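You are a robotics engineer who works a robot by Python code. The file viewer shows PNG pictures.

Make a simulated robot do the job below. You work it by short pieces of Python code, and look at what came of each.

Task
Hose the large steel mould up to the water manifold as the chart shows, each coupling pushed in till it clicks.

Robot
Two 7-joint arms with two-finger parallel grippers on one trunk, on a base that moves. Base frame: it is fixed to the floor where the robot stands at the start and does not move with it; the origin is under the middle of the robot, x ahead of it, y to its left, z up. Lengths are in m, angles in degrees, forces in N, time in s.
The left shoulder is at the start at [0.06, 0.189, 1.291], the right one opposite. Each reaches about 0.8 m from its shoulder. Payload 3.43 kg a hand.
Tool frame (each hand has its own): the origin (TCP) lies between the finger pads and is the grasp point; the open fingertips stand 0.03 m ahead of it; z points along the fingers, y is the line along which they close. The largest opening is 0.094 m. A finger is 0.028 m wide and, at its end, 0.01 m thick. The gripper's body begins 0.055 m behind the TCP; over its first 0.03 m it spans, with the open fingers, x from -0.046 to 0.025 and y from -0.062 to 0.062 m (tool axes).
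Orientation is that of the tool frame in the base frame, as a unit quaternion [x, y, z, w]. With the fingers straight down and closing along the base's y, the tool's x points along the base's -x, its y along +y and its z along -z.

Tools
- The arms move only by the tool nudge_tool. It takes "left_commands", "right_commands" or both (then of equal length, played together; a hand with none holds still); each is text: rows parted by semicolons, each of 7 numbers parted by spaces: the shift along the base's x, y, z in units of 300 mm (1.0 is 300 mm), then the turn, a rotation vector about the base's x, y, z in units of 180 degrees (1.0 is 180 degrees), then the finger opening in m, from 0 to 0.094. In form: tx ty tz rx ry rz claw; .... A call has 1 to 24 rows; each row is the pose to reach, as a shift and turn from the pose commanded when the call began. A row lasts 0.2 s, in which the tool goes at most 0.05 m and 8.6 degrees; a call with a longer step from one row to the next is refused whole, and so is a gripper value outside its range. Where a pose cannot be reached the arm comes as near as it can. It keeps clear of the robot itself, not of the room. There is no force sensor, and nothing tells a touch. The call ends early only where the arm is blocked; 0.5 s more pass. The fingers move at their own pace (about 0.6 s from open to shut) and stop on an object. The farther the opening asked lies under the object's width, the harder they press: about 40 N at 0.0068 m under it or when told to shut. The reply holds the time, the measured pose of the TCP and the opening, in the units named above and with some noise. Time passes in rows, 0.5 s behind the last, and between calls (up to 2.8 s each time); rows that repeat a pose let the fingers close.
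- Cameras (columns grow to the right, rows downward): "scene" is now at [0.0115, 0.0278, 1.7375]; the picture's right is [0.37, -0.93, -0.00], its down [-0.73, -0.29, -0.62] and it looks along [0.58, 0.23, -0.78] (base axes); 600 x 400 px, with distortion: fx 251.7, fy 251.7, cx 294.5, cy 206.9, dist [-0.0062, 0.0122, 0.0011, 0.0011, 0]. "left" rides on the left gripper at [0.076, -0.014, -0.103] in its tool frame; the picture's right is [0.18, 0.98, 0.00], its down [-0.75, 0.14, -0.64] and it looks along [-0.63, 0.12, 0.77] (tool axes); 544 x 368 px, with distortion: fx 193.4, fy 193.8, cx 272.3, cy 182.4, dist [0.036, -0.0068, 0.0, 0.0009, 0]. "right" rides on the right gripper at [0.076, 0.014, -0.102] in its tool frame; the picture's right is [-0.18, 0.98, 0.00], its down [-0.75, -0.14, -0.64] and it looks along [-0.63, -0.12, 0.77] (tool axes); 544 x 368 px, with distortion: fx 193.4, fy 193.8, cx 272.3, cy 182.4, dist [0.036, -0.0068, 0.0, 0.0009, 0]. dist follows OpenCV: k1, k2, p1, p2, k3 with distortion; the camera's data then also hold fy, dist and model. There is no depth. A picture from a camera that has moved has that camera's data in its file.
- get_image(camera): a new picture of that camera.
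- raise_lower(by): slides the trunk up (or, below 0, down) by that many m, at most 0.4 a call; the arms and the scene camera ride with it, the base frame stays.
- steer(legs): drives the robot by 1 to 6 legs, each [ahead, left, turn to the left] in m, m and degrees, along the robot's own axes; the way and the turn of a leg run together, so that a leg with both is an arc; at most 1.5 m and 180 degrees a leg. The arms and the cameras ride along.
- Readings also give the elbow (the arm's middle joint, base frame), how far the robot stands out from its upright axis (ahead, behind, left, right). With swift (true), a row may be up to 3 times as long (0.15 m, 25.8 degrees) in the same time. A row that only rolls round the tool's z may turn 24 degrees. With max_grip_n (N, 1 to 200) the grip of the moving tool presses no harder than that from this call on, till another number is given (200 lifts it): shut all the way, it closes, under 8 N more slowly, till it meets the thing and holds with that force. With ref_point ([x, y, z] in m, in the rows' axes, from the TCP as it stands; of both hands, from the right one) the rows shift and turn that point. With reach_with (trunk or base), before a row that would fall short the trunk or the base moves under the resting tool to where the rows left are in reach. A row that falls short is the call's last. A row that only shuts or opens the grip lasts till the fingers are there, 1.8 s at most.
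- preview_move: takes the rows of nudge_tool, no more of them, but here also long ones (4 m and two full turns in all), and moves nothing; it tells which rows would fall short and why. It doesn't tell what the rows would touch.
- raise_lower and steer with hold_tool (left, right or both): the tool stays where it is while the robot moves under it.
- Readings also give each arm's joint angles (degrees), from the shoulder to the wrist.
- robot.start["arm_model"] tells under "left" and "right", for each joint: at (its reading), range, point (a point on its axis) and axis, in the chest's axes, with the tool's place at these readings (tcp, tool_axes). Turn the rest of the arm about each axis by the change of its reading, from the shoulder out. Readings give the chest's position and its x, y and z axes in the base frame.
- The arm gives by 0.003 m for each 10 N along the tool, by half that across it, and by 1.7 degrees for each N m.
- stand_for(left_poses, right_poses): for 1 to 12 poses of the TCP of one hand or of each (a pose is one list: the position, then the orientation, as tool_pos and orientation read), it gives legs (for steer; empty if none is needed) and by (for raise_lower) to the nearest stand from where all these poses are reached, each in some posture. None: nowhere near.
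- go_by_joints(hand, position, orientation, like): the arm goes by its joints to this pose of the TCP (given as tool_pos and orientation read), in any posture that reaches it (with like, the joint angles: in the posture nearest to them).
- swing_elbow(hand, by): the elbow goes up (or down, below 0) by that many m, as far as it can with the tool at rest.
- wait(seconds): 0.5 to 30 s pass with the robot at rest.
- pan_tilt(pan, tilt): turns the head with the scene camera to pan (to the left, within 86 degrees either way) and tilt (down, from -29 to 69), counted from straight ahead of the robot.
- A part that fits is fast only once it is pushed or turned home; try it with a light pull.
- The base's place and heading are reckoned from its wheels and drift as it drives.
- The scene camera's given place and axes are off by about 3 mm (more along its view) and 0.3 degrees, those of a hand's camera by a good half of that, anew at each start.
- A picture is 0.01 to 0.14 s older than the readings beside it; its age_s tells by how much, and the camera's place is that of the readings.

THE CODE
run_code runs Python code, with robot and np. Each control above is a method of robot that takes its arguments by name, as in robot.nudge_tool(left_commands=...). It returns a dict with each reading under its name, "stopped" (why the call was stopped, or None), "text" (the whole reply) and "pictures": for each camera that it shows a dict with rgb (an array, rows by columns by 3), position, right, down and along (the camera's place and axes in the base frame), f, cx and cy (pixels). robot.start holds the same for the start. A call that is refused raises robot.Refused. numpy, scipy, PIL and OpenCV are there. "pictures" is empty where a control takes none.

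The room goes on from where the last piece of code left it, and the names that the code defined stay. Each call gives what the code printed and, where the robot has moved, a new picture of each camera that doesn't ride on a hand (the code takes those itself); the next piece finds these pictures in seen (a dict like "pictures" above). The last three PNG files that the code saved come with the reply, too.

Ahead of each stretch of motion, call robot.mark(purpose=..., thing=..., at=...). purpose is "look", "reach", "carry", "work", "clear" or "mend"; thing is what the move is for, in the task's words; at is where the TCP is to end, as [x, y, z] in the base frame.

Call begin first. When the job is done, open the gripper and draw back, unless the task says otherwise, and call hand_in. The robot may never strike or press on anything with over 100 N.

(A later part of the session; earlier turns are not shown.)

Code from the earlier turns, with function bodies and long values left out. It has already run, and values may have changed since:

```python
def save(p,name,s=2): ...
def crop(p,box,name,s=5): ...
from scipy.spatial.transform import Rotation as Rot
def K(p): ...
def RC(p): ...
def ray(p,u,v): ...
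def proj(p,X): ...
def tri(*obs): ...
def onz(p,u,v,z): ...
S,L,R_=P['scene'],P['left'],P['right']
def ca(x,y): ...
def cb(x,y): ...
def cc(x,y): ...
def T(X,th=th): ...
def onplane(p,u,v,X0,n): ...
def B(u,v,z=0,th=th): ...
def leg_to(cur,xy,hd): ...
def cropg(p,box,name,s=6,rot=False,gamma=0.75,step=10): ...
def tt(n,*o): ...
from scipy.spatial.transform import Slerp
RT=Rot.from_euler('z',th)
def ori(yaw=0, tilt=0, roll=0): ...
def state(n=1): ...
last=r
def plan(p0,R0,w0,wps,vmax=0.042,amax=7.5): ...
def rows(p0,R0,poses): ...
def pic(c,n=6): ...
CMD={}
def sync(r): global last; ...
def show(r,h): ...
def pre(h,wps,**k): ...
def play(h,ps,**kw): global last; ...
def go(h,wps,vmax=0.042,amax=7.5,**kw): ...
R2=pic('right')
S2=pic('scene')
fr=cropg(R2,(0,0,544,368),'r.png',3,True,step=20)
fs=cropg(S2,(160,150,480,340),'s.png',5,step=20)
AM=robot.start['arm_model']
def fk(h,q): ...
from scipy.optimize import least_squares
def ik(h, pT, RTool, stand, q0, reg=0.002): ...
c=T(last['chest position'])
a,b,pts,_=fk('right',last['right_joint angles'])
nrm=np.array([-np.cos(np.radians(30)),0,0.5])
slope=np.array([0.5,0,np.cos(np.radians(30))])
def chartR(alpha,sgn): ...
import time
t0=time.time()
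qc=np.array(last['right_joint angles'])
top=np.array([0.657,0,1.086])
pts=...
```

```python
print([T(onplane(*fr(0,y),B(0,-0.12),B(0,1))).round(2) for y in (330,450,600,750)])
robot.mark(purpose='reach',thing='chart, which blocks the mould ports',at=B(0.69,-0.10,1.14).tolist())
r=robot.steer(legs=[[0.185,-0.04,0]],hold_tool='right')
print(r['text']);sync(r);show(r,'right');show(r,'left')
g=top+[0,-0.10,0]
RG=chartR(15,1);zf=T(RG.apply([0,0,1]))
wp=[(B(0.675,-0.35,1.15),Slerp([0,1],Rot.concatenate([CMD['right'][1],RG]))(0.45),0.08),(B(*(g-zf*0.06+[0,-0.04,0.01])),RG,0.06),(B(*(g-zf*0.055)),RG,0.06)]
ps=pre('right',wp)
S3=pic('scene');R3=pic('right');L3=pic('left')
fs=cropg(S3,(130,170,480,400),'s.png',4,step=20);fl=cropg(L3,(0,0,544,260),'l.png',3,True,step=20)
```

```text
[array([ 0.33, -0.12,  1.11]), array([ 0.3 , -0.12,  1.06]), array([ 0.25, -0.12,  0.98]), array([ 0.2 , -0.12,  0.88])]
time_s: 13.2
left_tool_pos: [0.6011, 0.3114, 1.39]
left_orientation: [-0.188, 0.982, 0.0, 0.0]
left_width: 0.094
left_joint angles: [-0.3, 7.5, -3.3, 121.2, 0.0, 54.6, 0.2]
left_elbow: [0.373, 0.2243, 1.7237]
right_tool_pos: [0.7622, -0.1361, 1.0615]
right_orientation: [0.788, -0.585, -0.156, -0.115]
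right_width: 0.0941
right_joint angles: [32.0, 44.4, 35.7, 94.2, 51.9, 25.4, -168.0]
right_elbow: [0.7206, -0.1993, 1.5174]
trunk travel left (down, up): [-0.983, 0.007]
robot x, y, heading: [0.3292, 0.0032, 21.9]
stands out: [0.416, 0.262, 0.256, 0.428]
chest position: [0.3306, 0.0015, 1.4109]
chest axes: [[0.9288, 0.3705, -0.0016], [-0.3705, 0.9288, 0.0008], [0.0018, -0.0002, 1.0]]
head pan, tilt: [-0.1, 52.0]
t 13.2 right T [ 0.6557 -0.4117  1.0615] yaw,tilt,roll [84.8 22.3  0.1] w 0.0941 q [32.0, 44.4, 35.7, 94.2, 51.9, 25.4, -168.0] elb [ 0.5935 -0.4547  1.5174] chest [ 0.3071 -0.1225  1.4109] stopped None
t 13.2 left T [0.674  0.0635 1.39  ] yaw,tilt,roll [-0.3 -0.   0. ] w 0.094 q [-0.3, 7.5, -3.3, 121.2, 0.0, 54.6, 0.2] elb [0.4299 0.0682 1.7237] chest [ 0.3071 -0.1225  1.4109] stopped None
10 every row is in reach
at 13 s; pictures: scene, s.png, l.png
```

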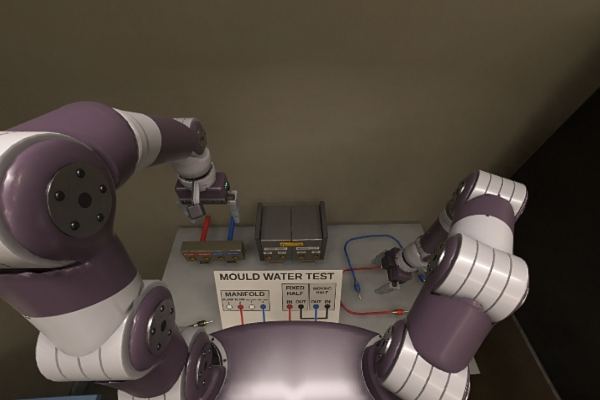

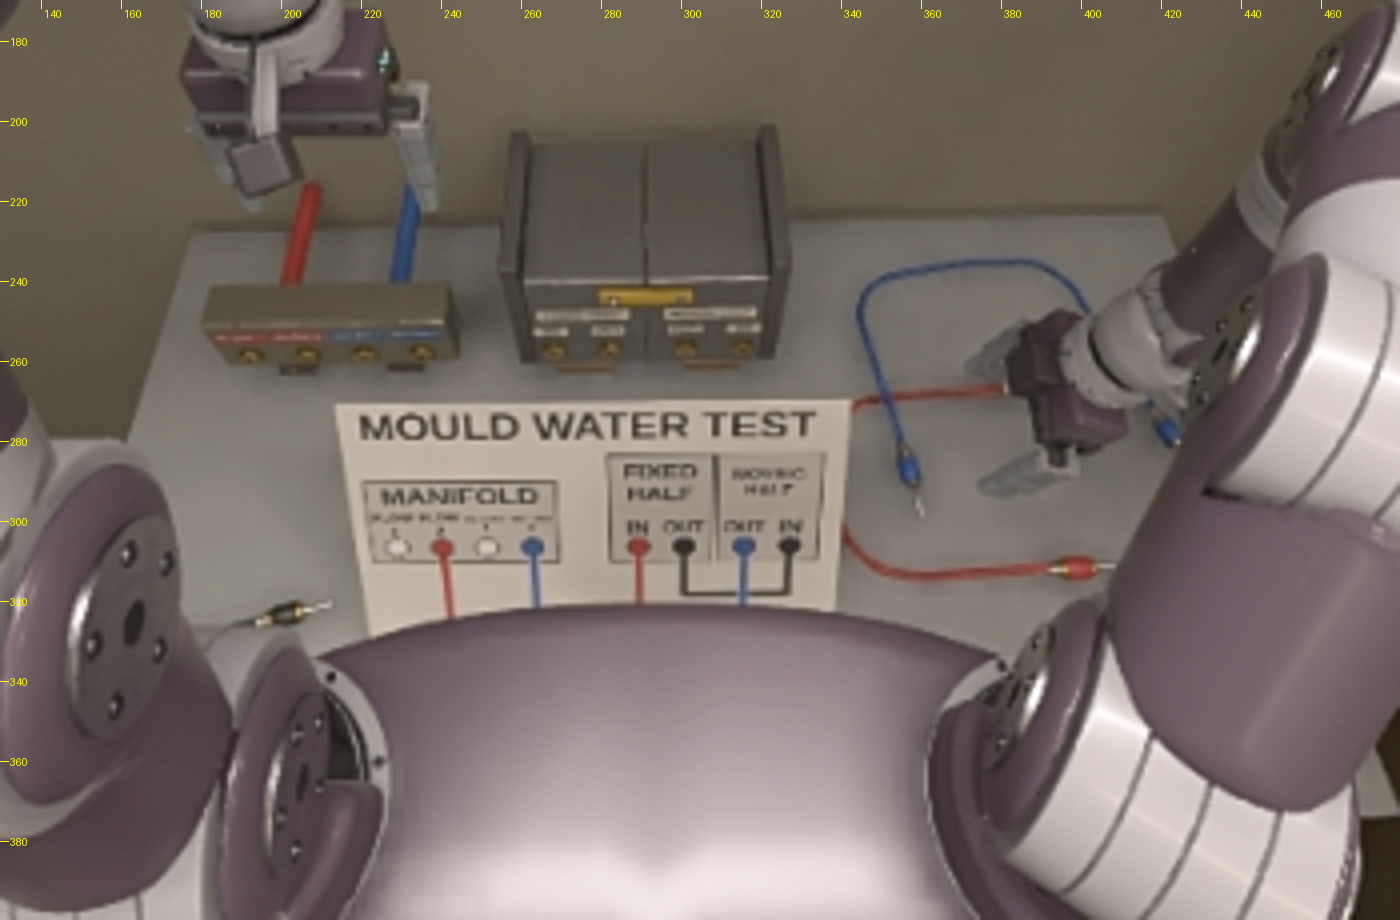

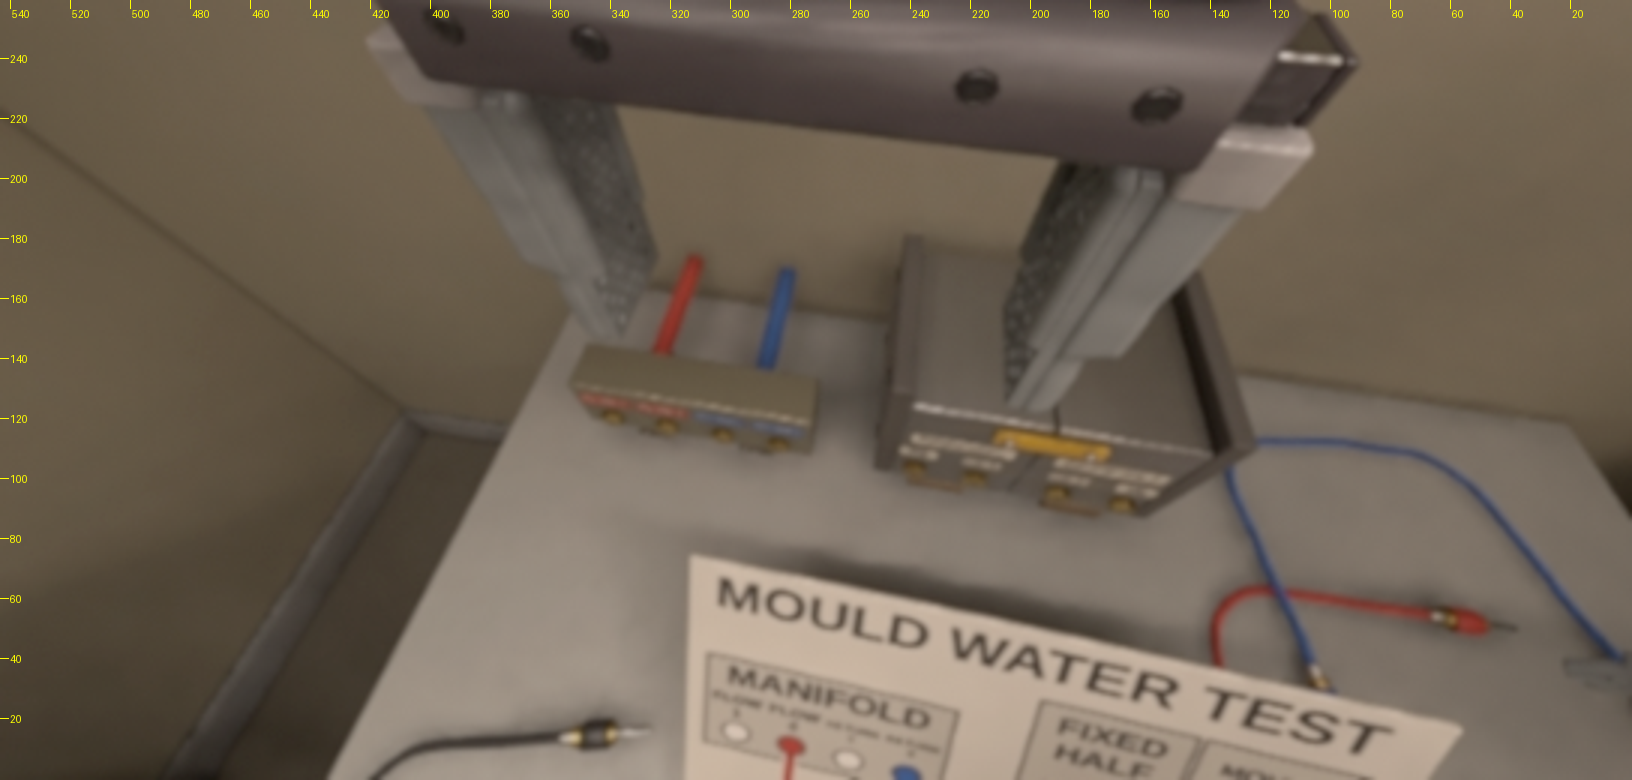

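```python
tt('chartTL',fs(334,404),fl(690,554));tt('chartTR',fs(851,400),fl(1463,726))
print(T(onz(*fs(334,404),1.086)),T(onz(*fs(851,400),1.086)))
tt('movIN',fs(742,347),fl(1121,504),(R3,223,160.5));tt('fixIN',fs(553,350),fl(913,468),(R3,255.5,196.3))
print(T(onz(R3,259.5,101.3,0.83)),T(onz(R3,369.3,70,0.83)))
r=play('right',ps)
R4=pic('right');S4=pic('scene');L4=pic('left')
fr=cropg(R4,(0,0,544,260),'r.png',3,True,step=20);fl=cropg(L4,(0,0,544,260),'l.png',3,True,step=20)
```

```text
chartTL [0.6663 0.1424 1.0781] [0.001 0.001]
chartTR [ 0.6648 -0.2798  1.0866] [0.0016 0.0016]
[0.6625 0.1407 1.086 ] [ 0.6634 -0.2792  1.086 ]
movIN [ 0.8097 -0.211   0.887 ] [0.0018 0.0047 0.0065]
fixIN [ 0.8059 -0.0122  0.8889] [0.0023 0.0038 0.006 ]
[ 0.695  -0.2842  0.83  ] [ 0.5089 -0.2836  0.83  ]
t 16.5 right T [ 0.682  -0.1133  1.1322] yaw,tilt,roll [89.9 15.  30.2] w 0.0597 q [-19.1, 54.2, 13.8, 85.7, 29.7, 54.2, -90.4] elb [ 0.6349 -0.2148  1.5308] chest [ 0.3065 -0.1188  1.4105] stopped None
  err [-0.0016  0.0009  0.0002] 0.19
at 17 s; pictures: scene, r.png, l.png
```

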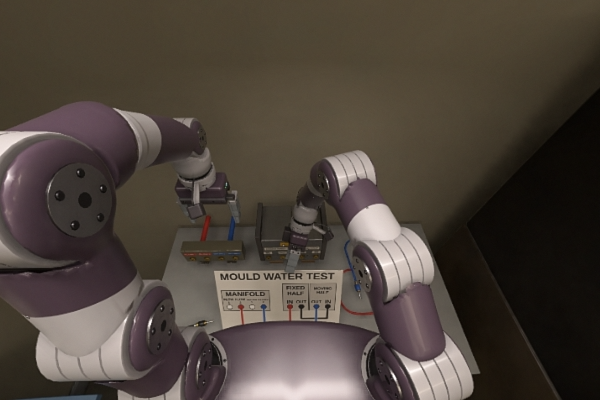

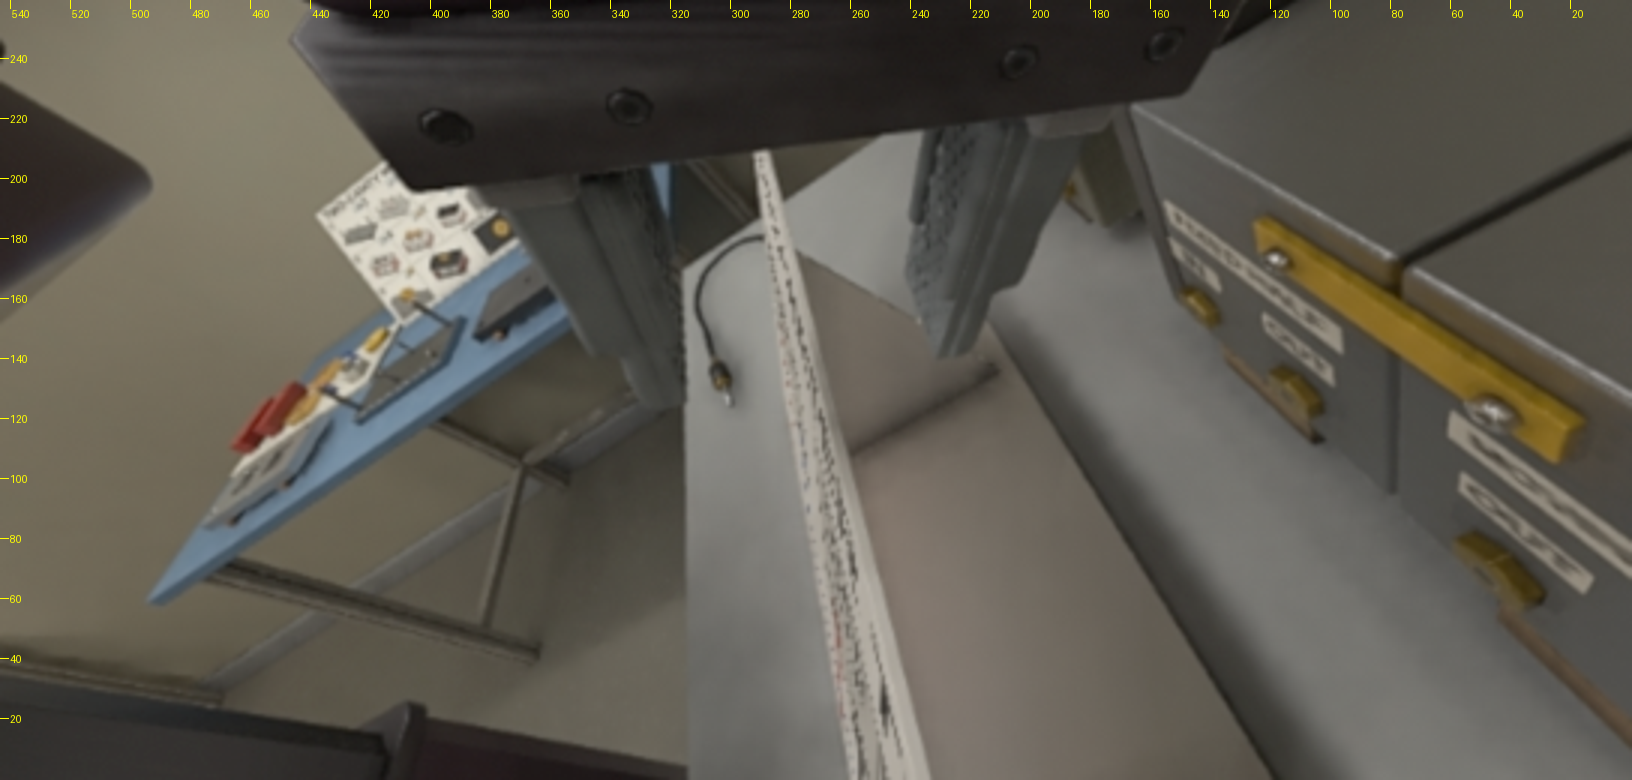

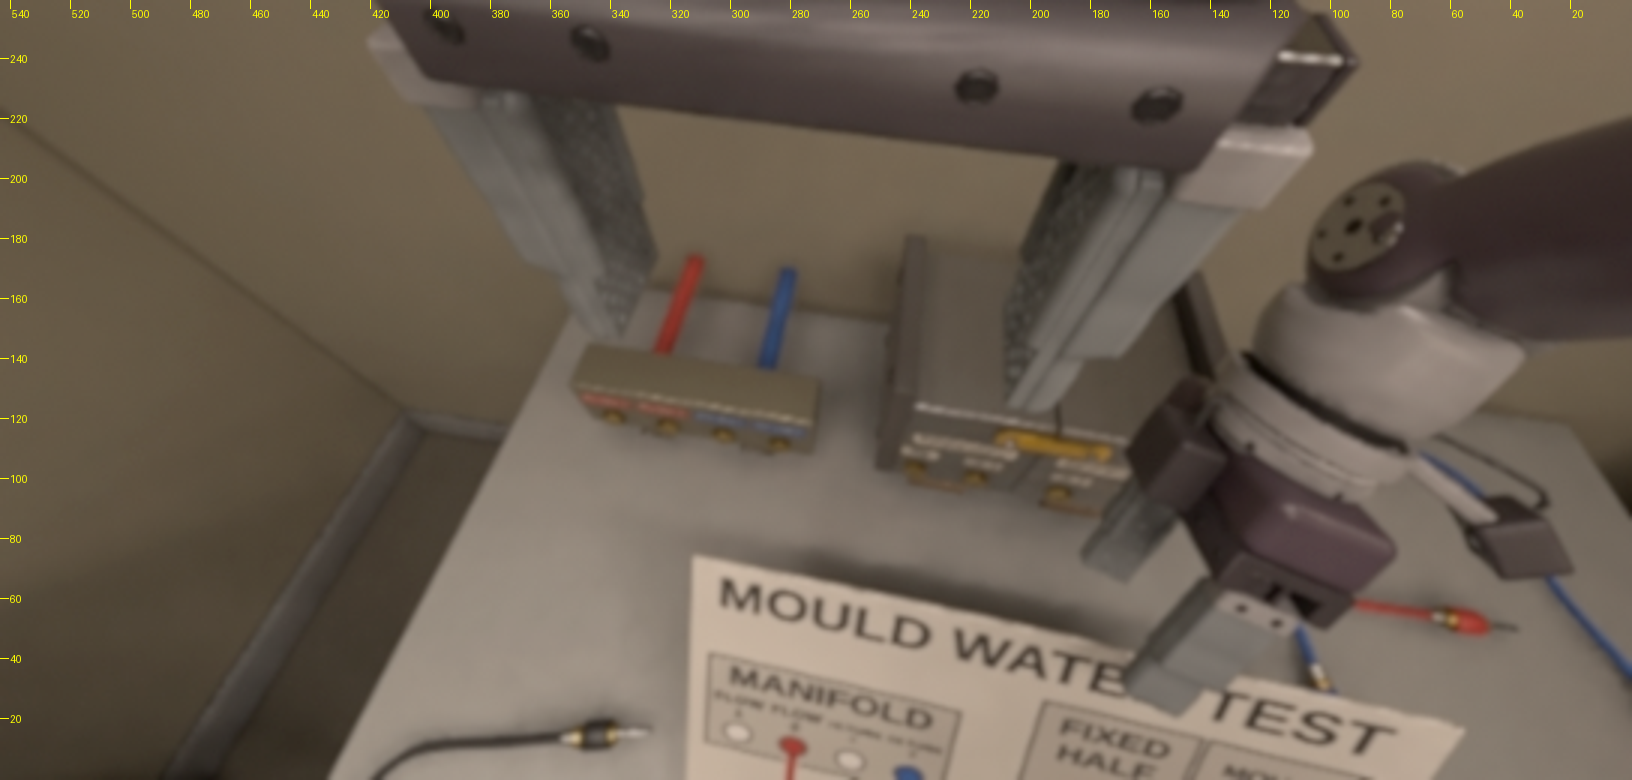

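```python
for q in [(769,152),(835,420),(930,778)]: print('edge back',T(onz(*fr(*q),1.086)))
for q in [(754,152),(900,778)]: print('edge front',T(onz(*fr(*q),1.086)))
for q in [(797,250),(915,320),(998,368),(850,455)]: print('rib',T(onplane(*fr(*q),B(0,0.06),B(0,1))),T(onz(*fr(*q),0.833)))
for q in [(990,322),(1100,495),(1278,778)]: print('plate',T(onz(*fr(*q),0.833)))
for q in [(685,270),(688,778)]: print('table edge',T(onz(*fr(*q),0.83)))
for q in [(152,185),(0,80),(0,320)]: print('chest',T(onplane(*fr(*q),B(0,-0.12),B(0,1))),T(onplane(*fr(*q),B(0,-0.02),B(0,1))))
fa=cropg(R4,(210,0,310,220),'a.png',6,True)
```

```text
edge back [0.6592 0.0396 1.086 ]
edge back [ 0.6578 -0.117   1.086 ]
edge back [ 0.6585 -0.1882  1.086 ]
edge front [0.6514 0.0492 1.086 ]
edge front [ 0.6532 -0.1868  1.086 ]
rib [0.631  0.06   1.0133] [0.559  0.3126 0.833 ]
rib [0.6603 0.06   0.9105] [0.6476 0.1311 0.833 ]
rib [0.6872 0.06   0.8195] [0.6879 0.0505 0.833 ]
rib [0.5496 0.06   0.814 ] [0.5573 0.0468 0.833 ]
plate [0.7006 0.09   0.833 ]
plate [ 0.7015 -0.0549  0.833 ]
plate [ 0.7014 -0.1756  0.833 ]
table edge [0.3944 0.4178 0.83  ]
table edge [ 0.3971 -0.0919  0.83  ]
chest [ 0.6152 -0.12    1.2152] [ 0.515  -0.02    1.2224]
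chest [ 0.618 -0.12   1.233] [ 0.5206 -0.02    1.2592]
chest [ 0.5768 -0.12    1.2146] [ 0.4353 -0.02    1.221 ]
at 17 s; pictures: a.png
```

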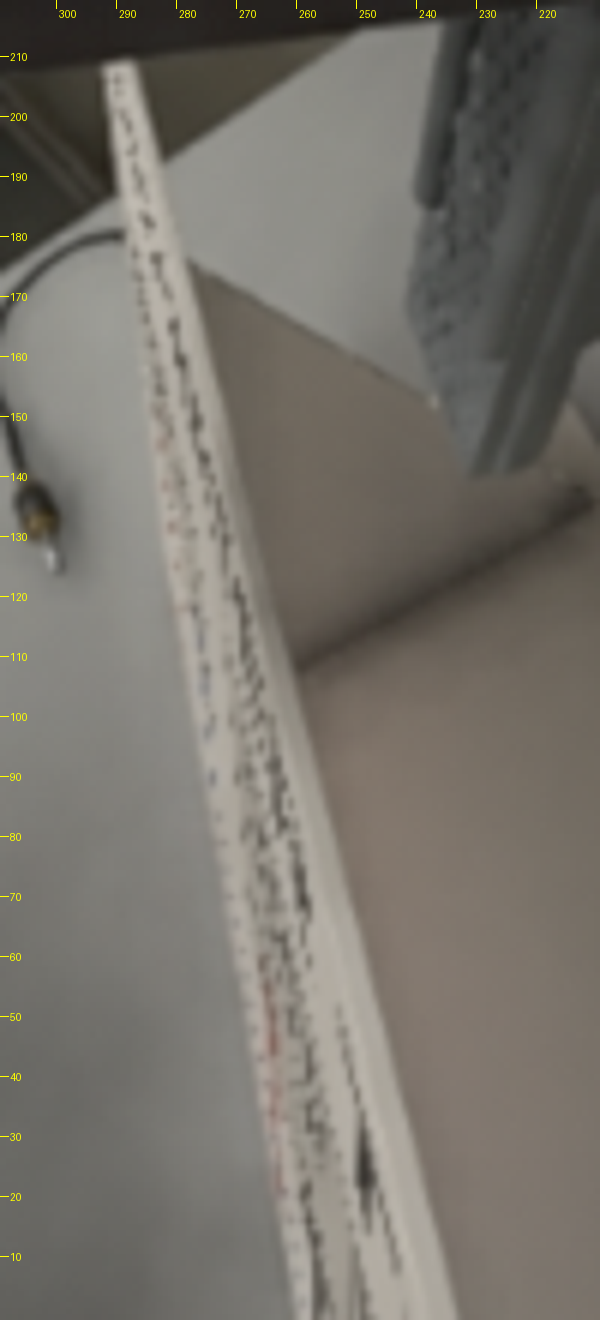

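```python
g=np.array([0.6565,-0.10,1.086]);pg=g+zf*0.010
robot.mark(purpose='reach',thing='chart',at=B(*pg).tolist())
off=np.array([0.001,0,0])
r=go('right',[(B(*(pg+off)),RG,0.03)],vmax=0.025)
r=play('right',[(CMD['right'][0],RG,0.0)],max_grip_n=20)
R5=pic('right');S5=pic('scene');L5=pic('left')
fr=cropg(R5,(0,0,544,260),'r.png',3,True,step=20);fl=cropg(L5,(0,0,544,260),'l.png',3,True,step=20)
```

```text
t 17.6 right T [ 0.6518 -0.0957  1.0783] yaw,tilt,roll [89.8 14.8 29.8] w 0.0301 q [-22.8, 58.8, 17.8, 85.0, 35.4, 46.6, -94.4] elb [ 0.6399 -0.1965  1.4955] chest [ 0.3064 -0.1185  1.4106] stopped None
  err [-0.0009  0.0017  0.0007] 0.32
t 19.3 right T [ 0.6524 -0.0951  1.0777] yaw,tilt,roll [89.9 14.6 30. ] w 0.0072 q [-22.8, 58.9, 17.9, 84.9, 35.3, 46.7, -94.2] elb [ 0.6359 -0.1947  1.4934] chest [ 0.3066 -0.1185  1.4105] stopped None
  err [-0.0003  0.0023  0.0001] 0.31
at 19 s; pictures: scene, r.png, l.png
```

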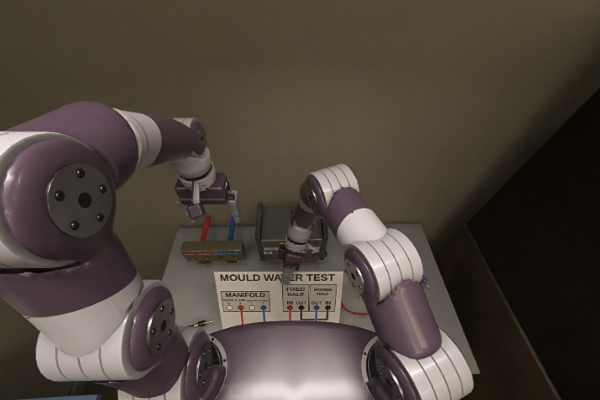

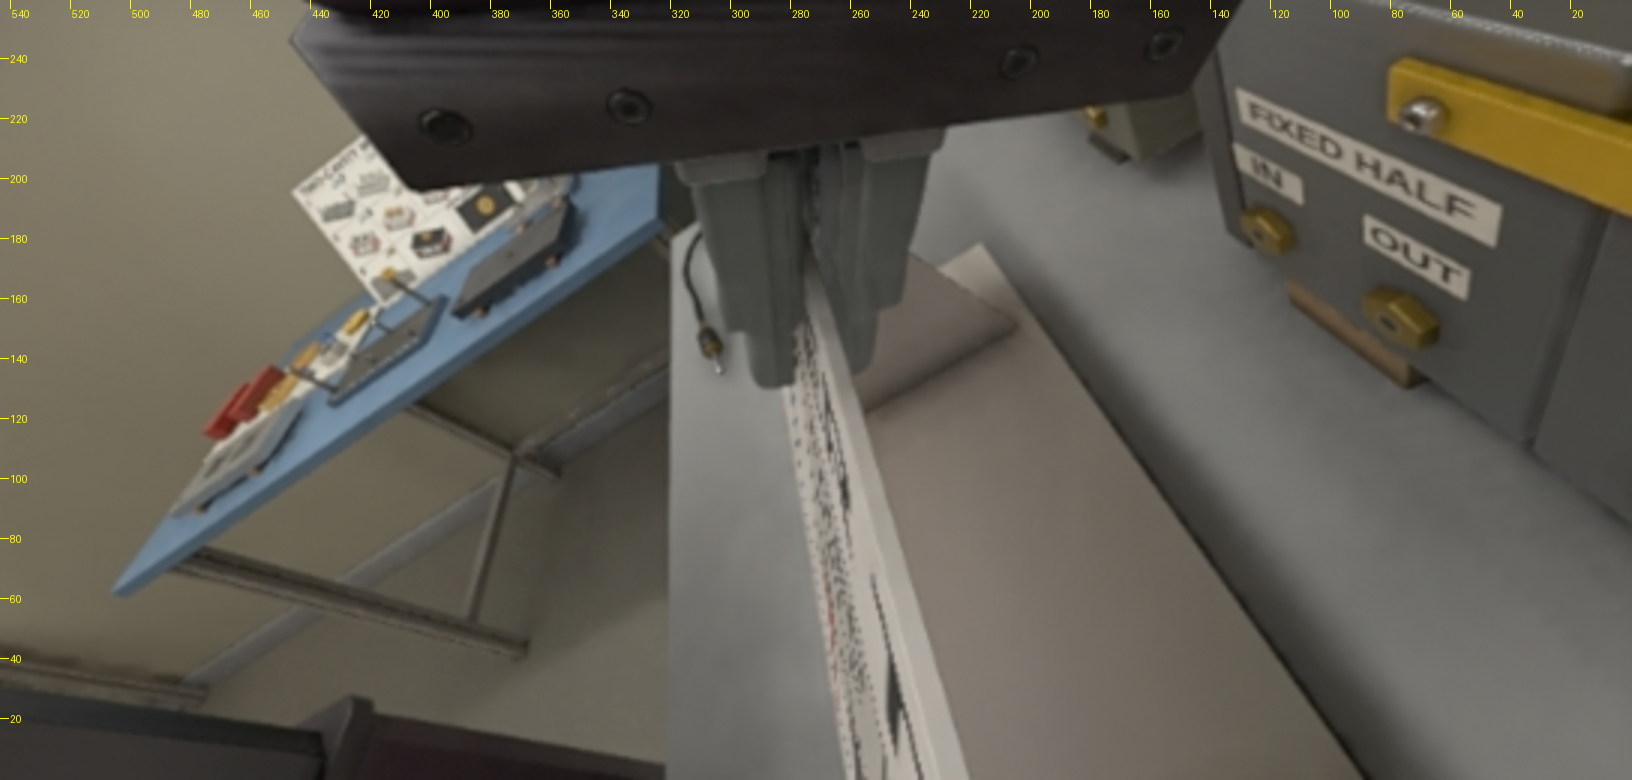

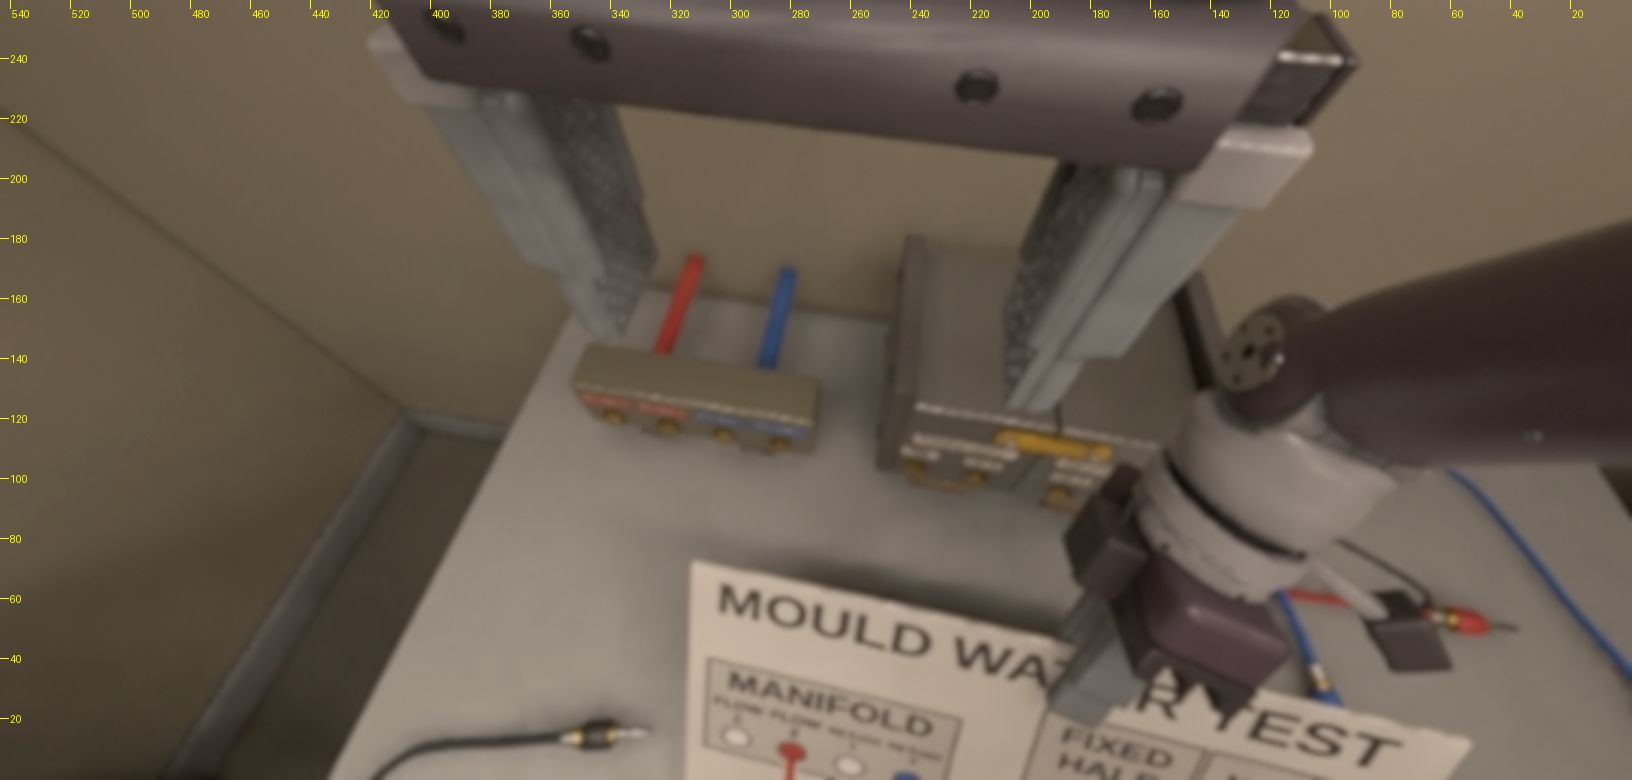

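```python
for q in [(980,243),(1170,505),(1368,778)]: print('plate',T(onz(*fr(*q),0.833)))
print(T(onz(*fl(692,561),1.082)),T(onz(*fl(1471,741),1.082)),T(onz(L4,544-692.5/3-.5+0,260-555.5/3-.5,1.082)),T(onz(L4,544-1465.5/3-.5,260-728.5/3-.5,1.082)))
for q in [(830,300),(968,778)]: print('edge back',T(onz(*fr(*q),1.086)))
for q in [(848,778),(782,390)]: print('bottom edge',T(onz(*fr(*q),0.833)))
fa=cropg(R5,(220,90,330,220),'a.png',8,True)
p1=CMD['right'][0]
wp=[(p1+B(-0.02,0,0.004),RG,0.0),(p1+B(-0.095,0,0.004),RG,0.0),(p1+B(-0.112,0,0.0),RG,0.0)]
ps=pre('right',wp,vmax=0.015)
```

```text
plate [0.6965 0.1292 0.833 ]
plate [ 0.6972 -0.0779  0.833 ]
plate [ 0.6974 -0.1705  0.833 ]
[0.662  0.1396 1.082 ] [ 0.6602 -0.284   1.082 ] [0.665  0.1405 1.082 ] [ 0.6653 -0.2839  1.082 ]
edge back [ 0.6559 -0.1213  1.086 ]
edge back [ 0.6551 -0.1831  1.086 ]
bottom edge [ 0.5091 -0.1202  0.833 ]
bottom edge [0.5095 0.103  0.833 ]
9 every row is in reach
at 19 s; pictures: scene, a.png
```

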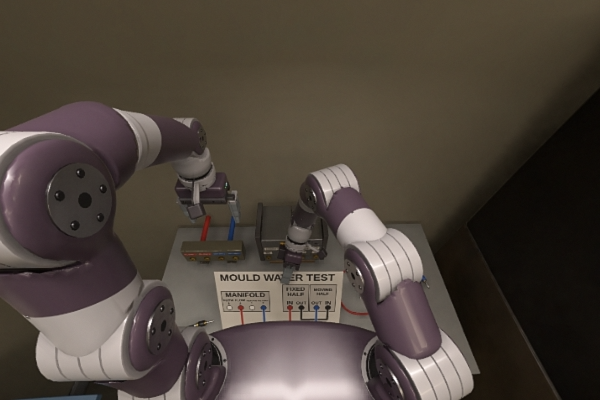

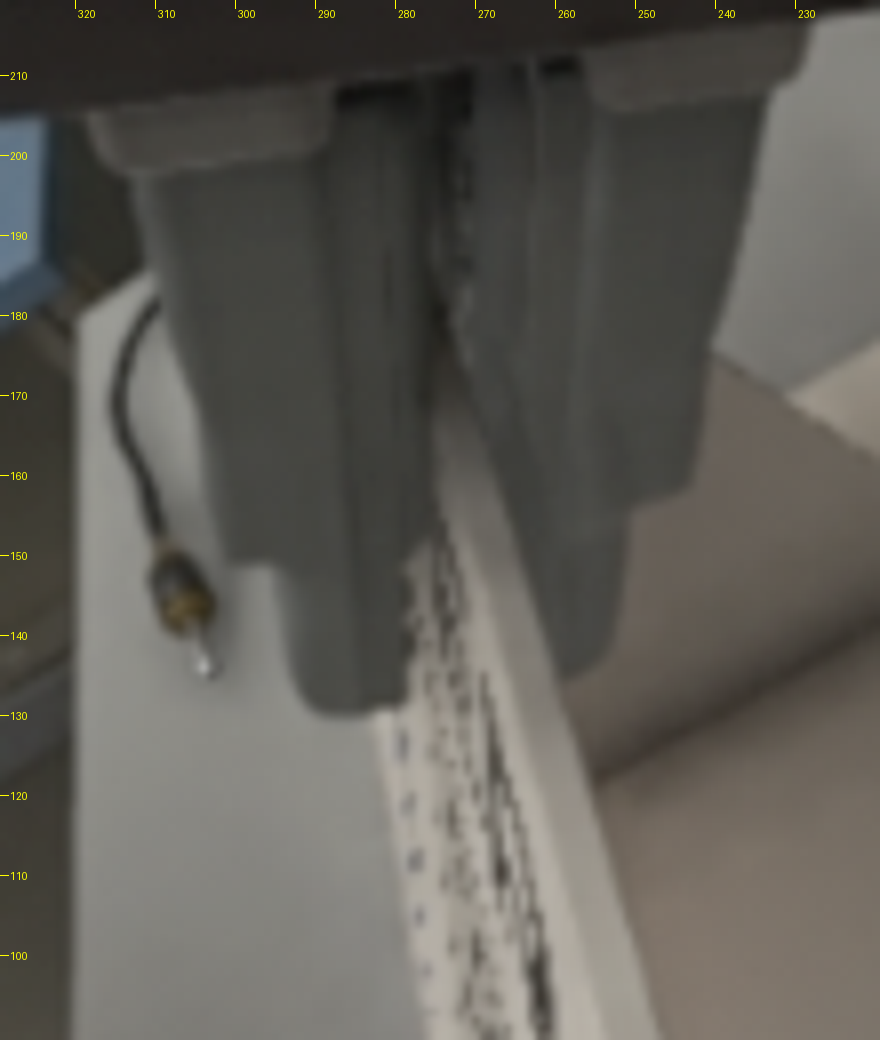

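```python
robot.mark(purpose='carry',thing='chart, out of the way of the ports',at=wp[-1][0].tolist())
chart_grip0=p1.copy()
r=play('right',ps,max_grip_n=40)
R6=pic('right');S6=pic('scene');L6=pic('left')
fr=cropg(R6,(0,0,544,260),'r.png',3,True,step=20);fl=cropg(L6,(0,0,544,260),'l.png',3,True,step=20)
```

```text
t 21.6 right T [ 0.5388 -0.0977  1.0786] yaw,tilt,roll [89.7 14.6 29.8] w 0.0071 q [-30.4, 47.7, 28.8, 103.2, 57.8, 33.1, -113.4] elb [ 0.6064 -0.1686  1.5208] chest [ 0.3062 -0.1184  1.4105] stopped None
  err [-0.0018 -0.0003  0.001 ] 0.39
at 22 s; pictures: scene, r.png, l.png
```

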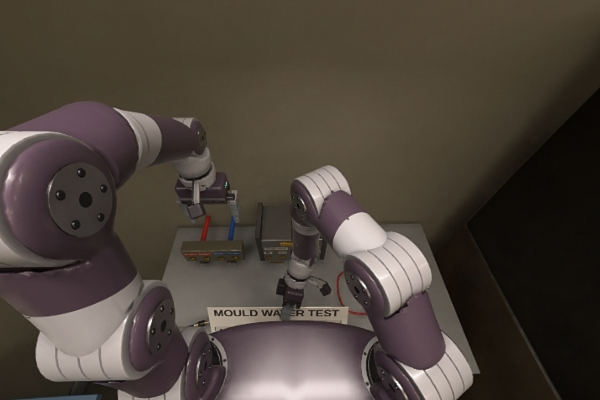

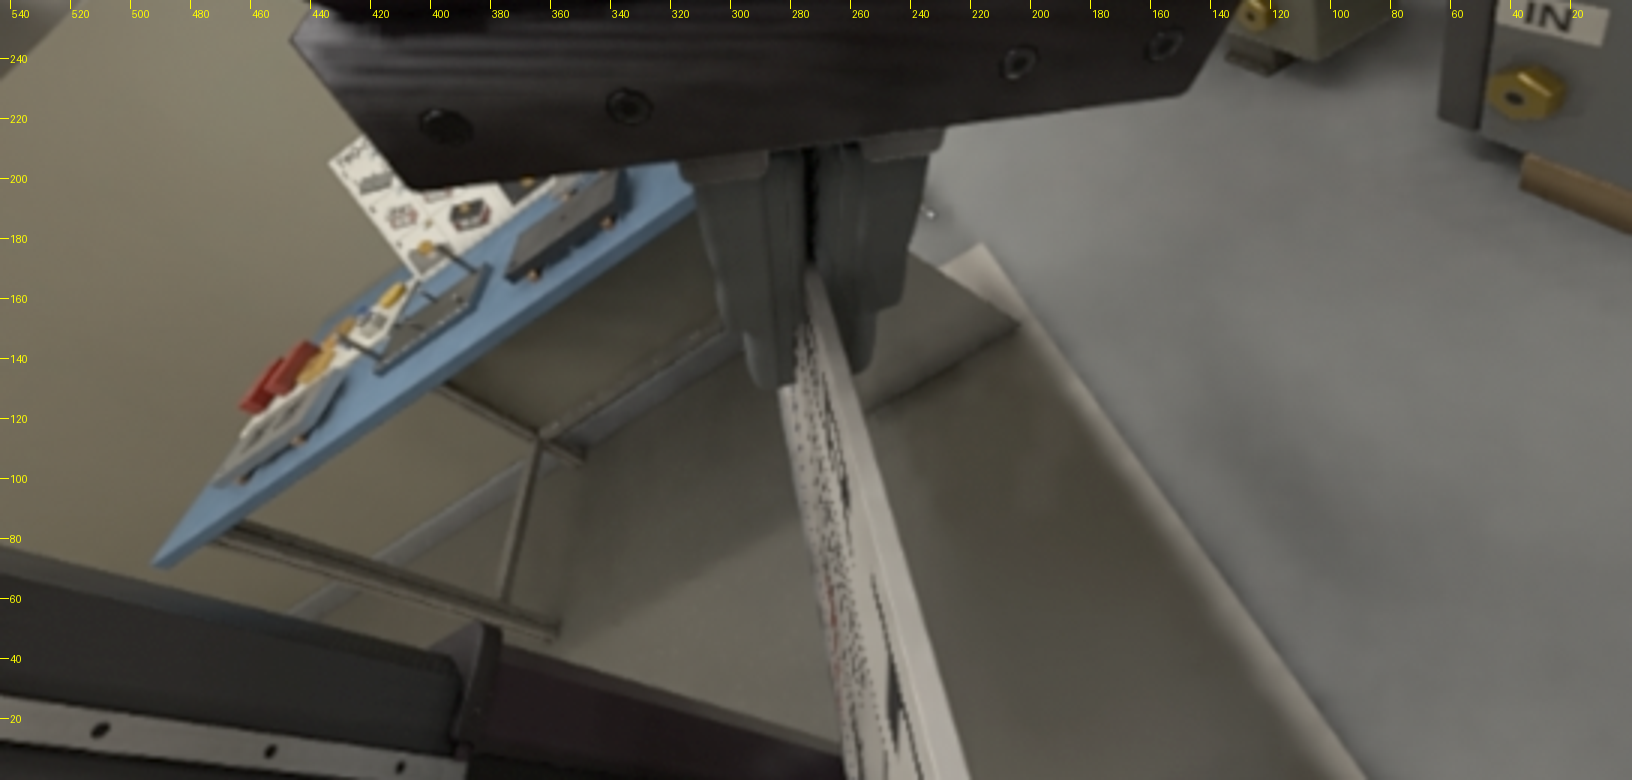

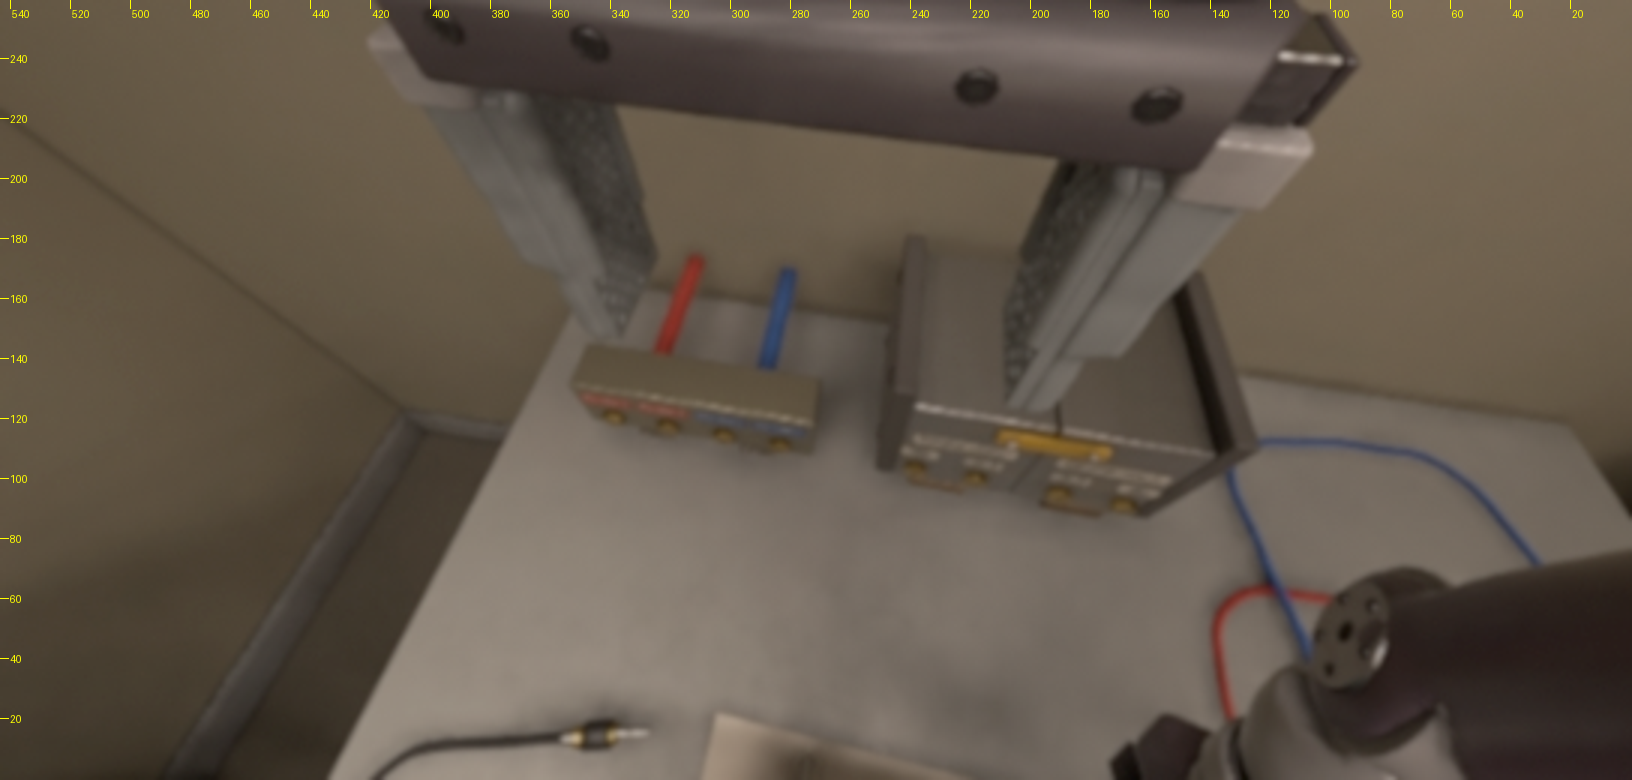

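```python
TILT=25
def tcp_for(c,yaw,tilt=TILT,roll=0,h=0.011,d=0.0235):
    # c: sleeve centre (table frame) -> TCP (table frame), Rot
    t=np.radians(tilt);s=np.array([-(h*np.cos(t)-d*np.sin(t)),0,h*np.sin(t)+d*np.cos(t)])
    R=ori(yaw,tilt,roll);return np.array(c)-T(R.apply(s)),R
def rep(name,h,p,R,stand,q0):
    q,ep,er,pts=ik(h,p,R,np.array(stand),np.array(q0,float));print(name,stand,np.round(q).astype(int),'%.3f %.1f'%(ep,er),'elb',pts[3].round(2),'wr',pts[5].round(2));return q
for sv,sz in[(-0.12,1.41),(-0.2,1.35),(-0.28,1.35),(-0.33,1.35)]:
    for roll in(0,8,-8):
        rep('c1 roll%d'%roll,'right',*tcp_for([0.692,-0.381,0.8415],188,roll=roll),[0.306,sv,sz,0],[0,70,20,70,0,50,-165])
for sv in(-0.12,0.0):
    for v in(0.243,0.127,-0.012,-0.212):
        rep('port %.2f'%v,'right',*tcp_for([0.79,v,0.887],0),[0.306,sv,1.38,0],[-20,60,20,80,0,20,20])
```

```text
c1 roll0 [0.306, -0.12, 1.41, 0] [   4  108  -12   71  -21   35 -170] 0.009 9.0 elb [ 0.67 -0.33  1.31] wr [ 0.77 -0.34  1.06]
c1 roll8 [0.306, -0.12, 1.41, 0] [   3  111  -12   64  -20   42 -170] 0.002 2.2 elb [ 0.67 -0.33  1.3 ] wr [ 0.78 -0.33  1.05]
c1 roll-8 [0.306, -0.12, 1.41, 0] [   6  106  -12   77  -22   29 -170] 0.016 16.0 elb [ 0.67 -0.34  1.32] wr [ 0.75 -0.35  1.06]
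c1 roll0 [0.306, -0.2, 1.35, 0] [  -6   98  -12   81  -10   37 -170] 0.004 6.5 elb [ 0.68 -0.36  1.31] wr [ 0.78 -0.35  1.05]
c1 roll8 [0.306, -0.2, 1.35, 0] [  -7   85   18   59  -11   44 -170] 0.000 0.0 elb [ 0.67 -0.35  1.29] wr [ 0.78 -0.34  1.05]
c1 roll-8 [0.306, -0.2, 1.35, 0] [  -5   97  -12   85  -10   33 -170] 0.008 14.1 elb [ 0.68 -0.36  1.31] wr [ 0.77 -0.35  1.06]
c1 roll0 [0.306, -0.28, 1.35, 0] [ -15   99  -11   74    0   43 -170] 0.002 4.2 elb [ 0.67 -0.39  1.3 ] wr [ 0.78 -0.35  1.05]
c1 roll8 [0.306, -0.28, 1.35, 0] [ -17   88   15   55   -4   48 -165] 0.000 0.0 elb [ 0.66 -0.38  1.29] wr [ 0.78 -0.34  1.05]
c1 roll-8 [0.306, -0.28, 1.35, 0] [ -15   76   48   25    2   53 -170] 0.008 11.6 elb [ 0.62 -0.4   1.27] wr [ 0.78 -0.36  1.05]
c1 roll0 [0.306, -0.33, 1.35, 0] [ -20   84   31   37    5   53 -170] 0.001 1.7 elb [ 0.64 -0.42  1.27] wr [ 0.79 -0.36  1.05]
c1 roll8 [0.306, -0.33, 1.35, 0] [ -23   92   12   50   -1   53 -162] 0.000 0.0 elb [ 0.65 -0.4   1.28] wr [ 0.78 -0.34  1.05]
c1 roll-8 [0.306, -0.33, 1.35, 0] [ -20   79   42   28    7   53 -170] 0.006 8.9 elb [ 0.62 -0.43  1.27] wr [ 0.78 -0.37  1.05]
port 0.24 [0.306, -0.12, 1.38, 0] [ -58  116  -12   20  149  -33 -102] 0.072 13.5 elb [ 0.52 -0.06  1.24] wr [0.65 0.14 1.12]
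port 0.13 [0.306, -0.12, 1.38, 0] [ -53  118  -12   20  150  -40 -107] 0.013 2.8 elb [ 0.54 -0.08  1.23] wr [0.68 0.11 1.1 ]
port -0.01 [0.306, -0.12, 1.38, 0] [-42  93  -3  70  93 -16 -53] 0.000 0.0 elb [ 0.6  -0.1   1.34] wr [ 0.69 -0.01  1.1 ]
port -0.21 [0.306, -0.12, 1.38, 0] [-17  72  28  79  17 -24  -1] 0.000 0.0 elb [ 0.65 -0.22  1.37] wr [ 0.69 -0.21  1.1 ]
port 0.24 [0.306, 0.0, 1.38, 0] [ -53  118  -12   20  150  -40 -107] 0.011 2.4 elb [0.54 0.04 1.23] wr [0.68 0.23 1.1 ]
port 0.13 [0.306, 0.0, 1.38, 0] [-44  95  -4  66 105 -18 -64] 0.000 0.0 elb [0.59 0.03 1.33] wr [0.69 0.13 1.1 ]
port -0.01 [0.306, 0.0, 1.38, 0] [-28  79  17  79  36 -20  -8] 0.000 0.0 elb [ 0.64 -0.04  1.36] wr [ 0.69 -0.01  1.1 ]
port -0.21 [0.306, 0.0, 1.38, 0] [  4  69  34  77  -4 -25   0] 0.000 0.0 elb [ 0.66 -0.21  1.37] wr [ 0.69 -0.21  1.1 ]
at 22 s; pictures: none, as the robot has not moved
```

```python
tip=onz(R2,290-(250+.5)/14-.5,70-(615+.5)/14-.5,0.8415);mid=onz(R2,290-(675+.5)/14-.5,70-(372+.5)/14-.5,0.8415);rear=onz(R2,290-(925+.5)/14-.5,70-(228+.5)/14-.5,0.8415)
print(T(tip),T(mid),T(rear),np.degrees(np.arctan2(*(T(tip)-T(rear))[1::-1])),np.linalg.norm(tip-mid),np.linalg.norm(rear-mid))
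p1=CMD['right'][0]
for dv,dz,roll in[(0.21,0.06,4),(0.21,0.10,4),(0.24,0.10,3),(0.24,0.10,0),(0.18,0.08,6)]:
    pg,Rg=tcp_for([0.692,-0.381,0.8415],189,roll=roll);sh=np.array([0,dv,dz])
    wp=[(p1-B(*zf)*0.06,RG,0.04),(B(0.66,-0.17,1.17),ori(130,10,5),0.05),(B(*(pg+sh+[0,0,0.1])),ori(180,15,roll),0.05),(B(*(pg+sh)),Rg,0.05)]
    print(dv,dz,roll,end=' ');pre('right',wp)
```

```text
[ 0.6438 -0.393   0.8415] [ 0.687  -0.3863  0.8415] [ 0.7151 -0.3818  0.8415] -171.02892962014437 0.043747843626569666 0.02843565344213865
0.21 0.06 4 18 every row is in reach
0.21 0.1 4 18 every row is in reach
0.24 0.1 3 18 every row is in reach
0.24 0.1 0 18 every row is in reach
0.18 0.08 6 18 every row is in reach
at 22 s; pictures: scene
```

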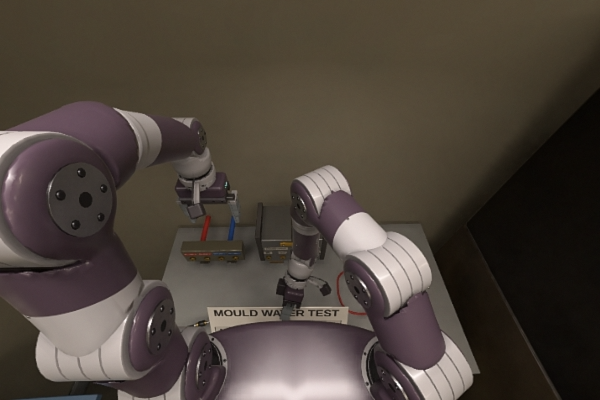

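```python
robot.mark(purpose='clear',thing='chart',at=B(0.66,-0.17,1.20).tolist())
p0,R0,_=CMD['right']
ps=[(p0,R0,0.035)]+plan(p0,R0,0.035,[(p0-B(*zf)*0.06,RG,0.04),(B(0.66,-0.17,1.19),ori(130,10,5),0.05)])
r=play('right',ps)
pg,Rg=tcp_for([0.687,-0.385,0.8415],189,roll=4)
robot.mark(purpose='reach',thing='blue hose coupling',at=B(*pg).tolist())
r=robot.steer(legs=[[0,-0.21,0]]);r=robot.raise_lower(by=-0.06);sync(r);show(r,'right');print(r['robot x, y, heading'])
S7=pic('scene');R7=pic('right');L7=pic('left')
fs=cropg(S7,(100,170,450,400),'s.png',4,step=20);fr=cropg(R7,(0,0,544,260),'r.png',3,True,step=20);fl=cropg(L7,(0,0,544,260),'l.png',3,True,step=20)
```

```text
t 24.5 right T [ 0.6604 -0.1685  1.1893] yaw,tilt,roll [130.2  10.1   5.1] w 0.05 q [-20.7, 29.5, 18.8, 109.6, 15.2, 31.1, -122.9] elb [ 0.5699 -0.2335  1.6294] chest [ 0.3062 -0.1188  1.4105] stopped None
  err [ 0.0004  0.0015 -0.0007] 0.23
t 28.0 right T [ 0.6603 -0.384   1.1304] yaw,tilt,roll [130.2  10.    5. ] w 0.05 q [-20.7, 28.9, 19.9, 108.8, 15.1, 31.3, -122.7] elb [ 0.5683 -0.4475  1.5679] chest [ 0.3049 -0.3349  1.3506] stopped None
[0.4052, -0.1971, 21.7]
at 28 s; pictures: scene, s.png, r.png, l.png
```

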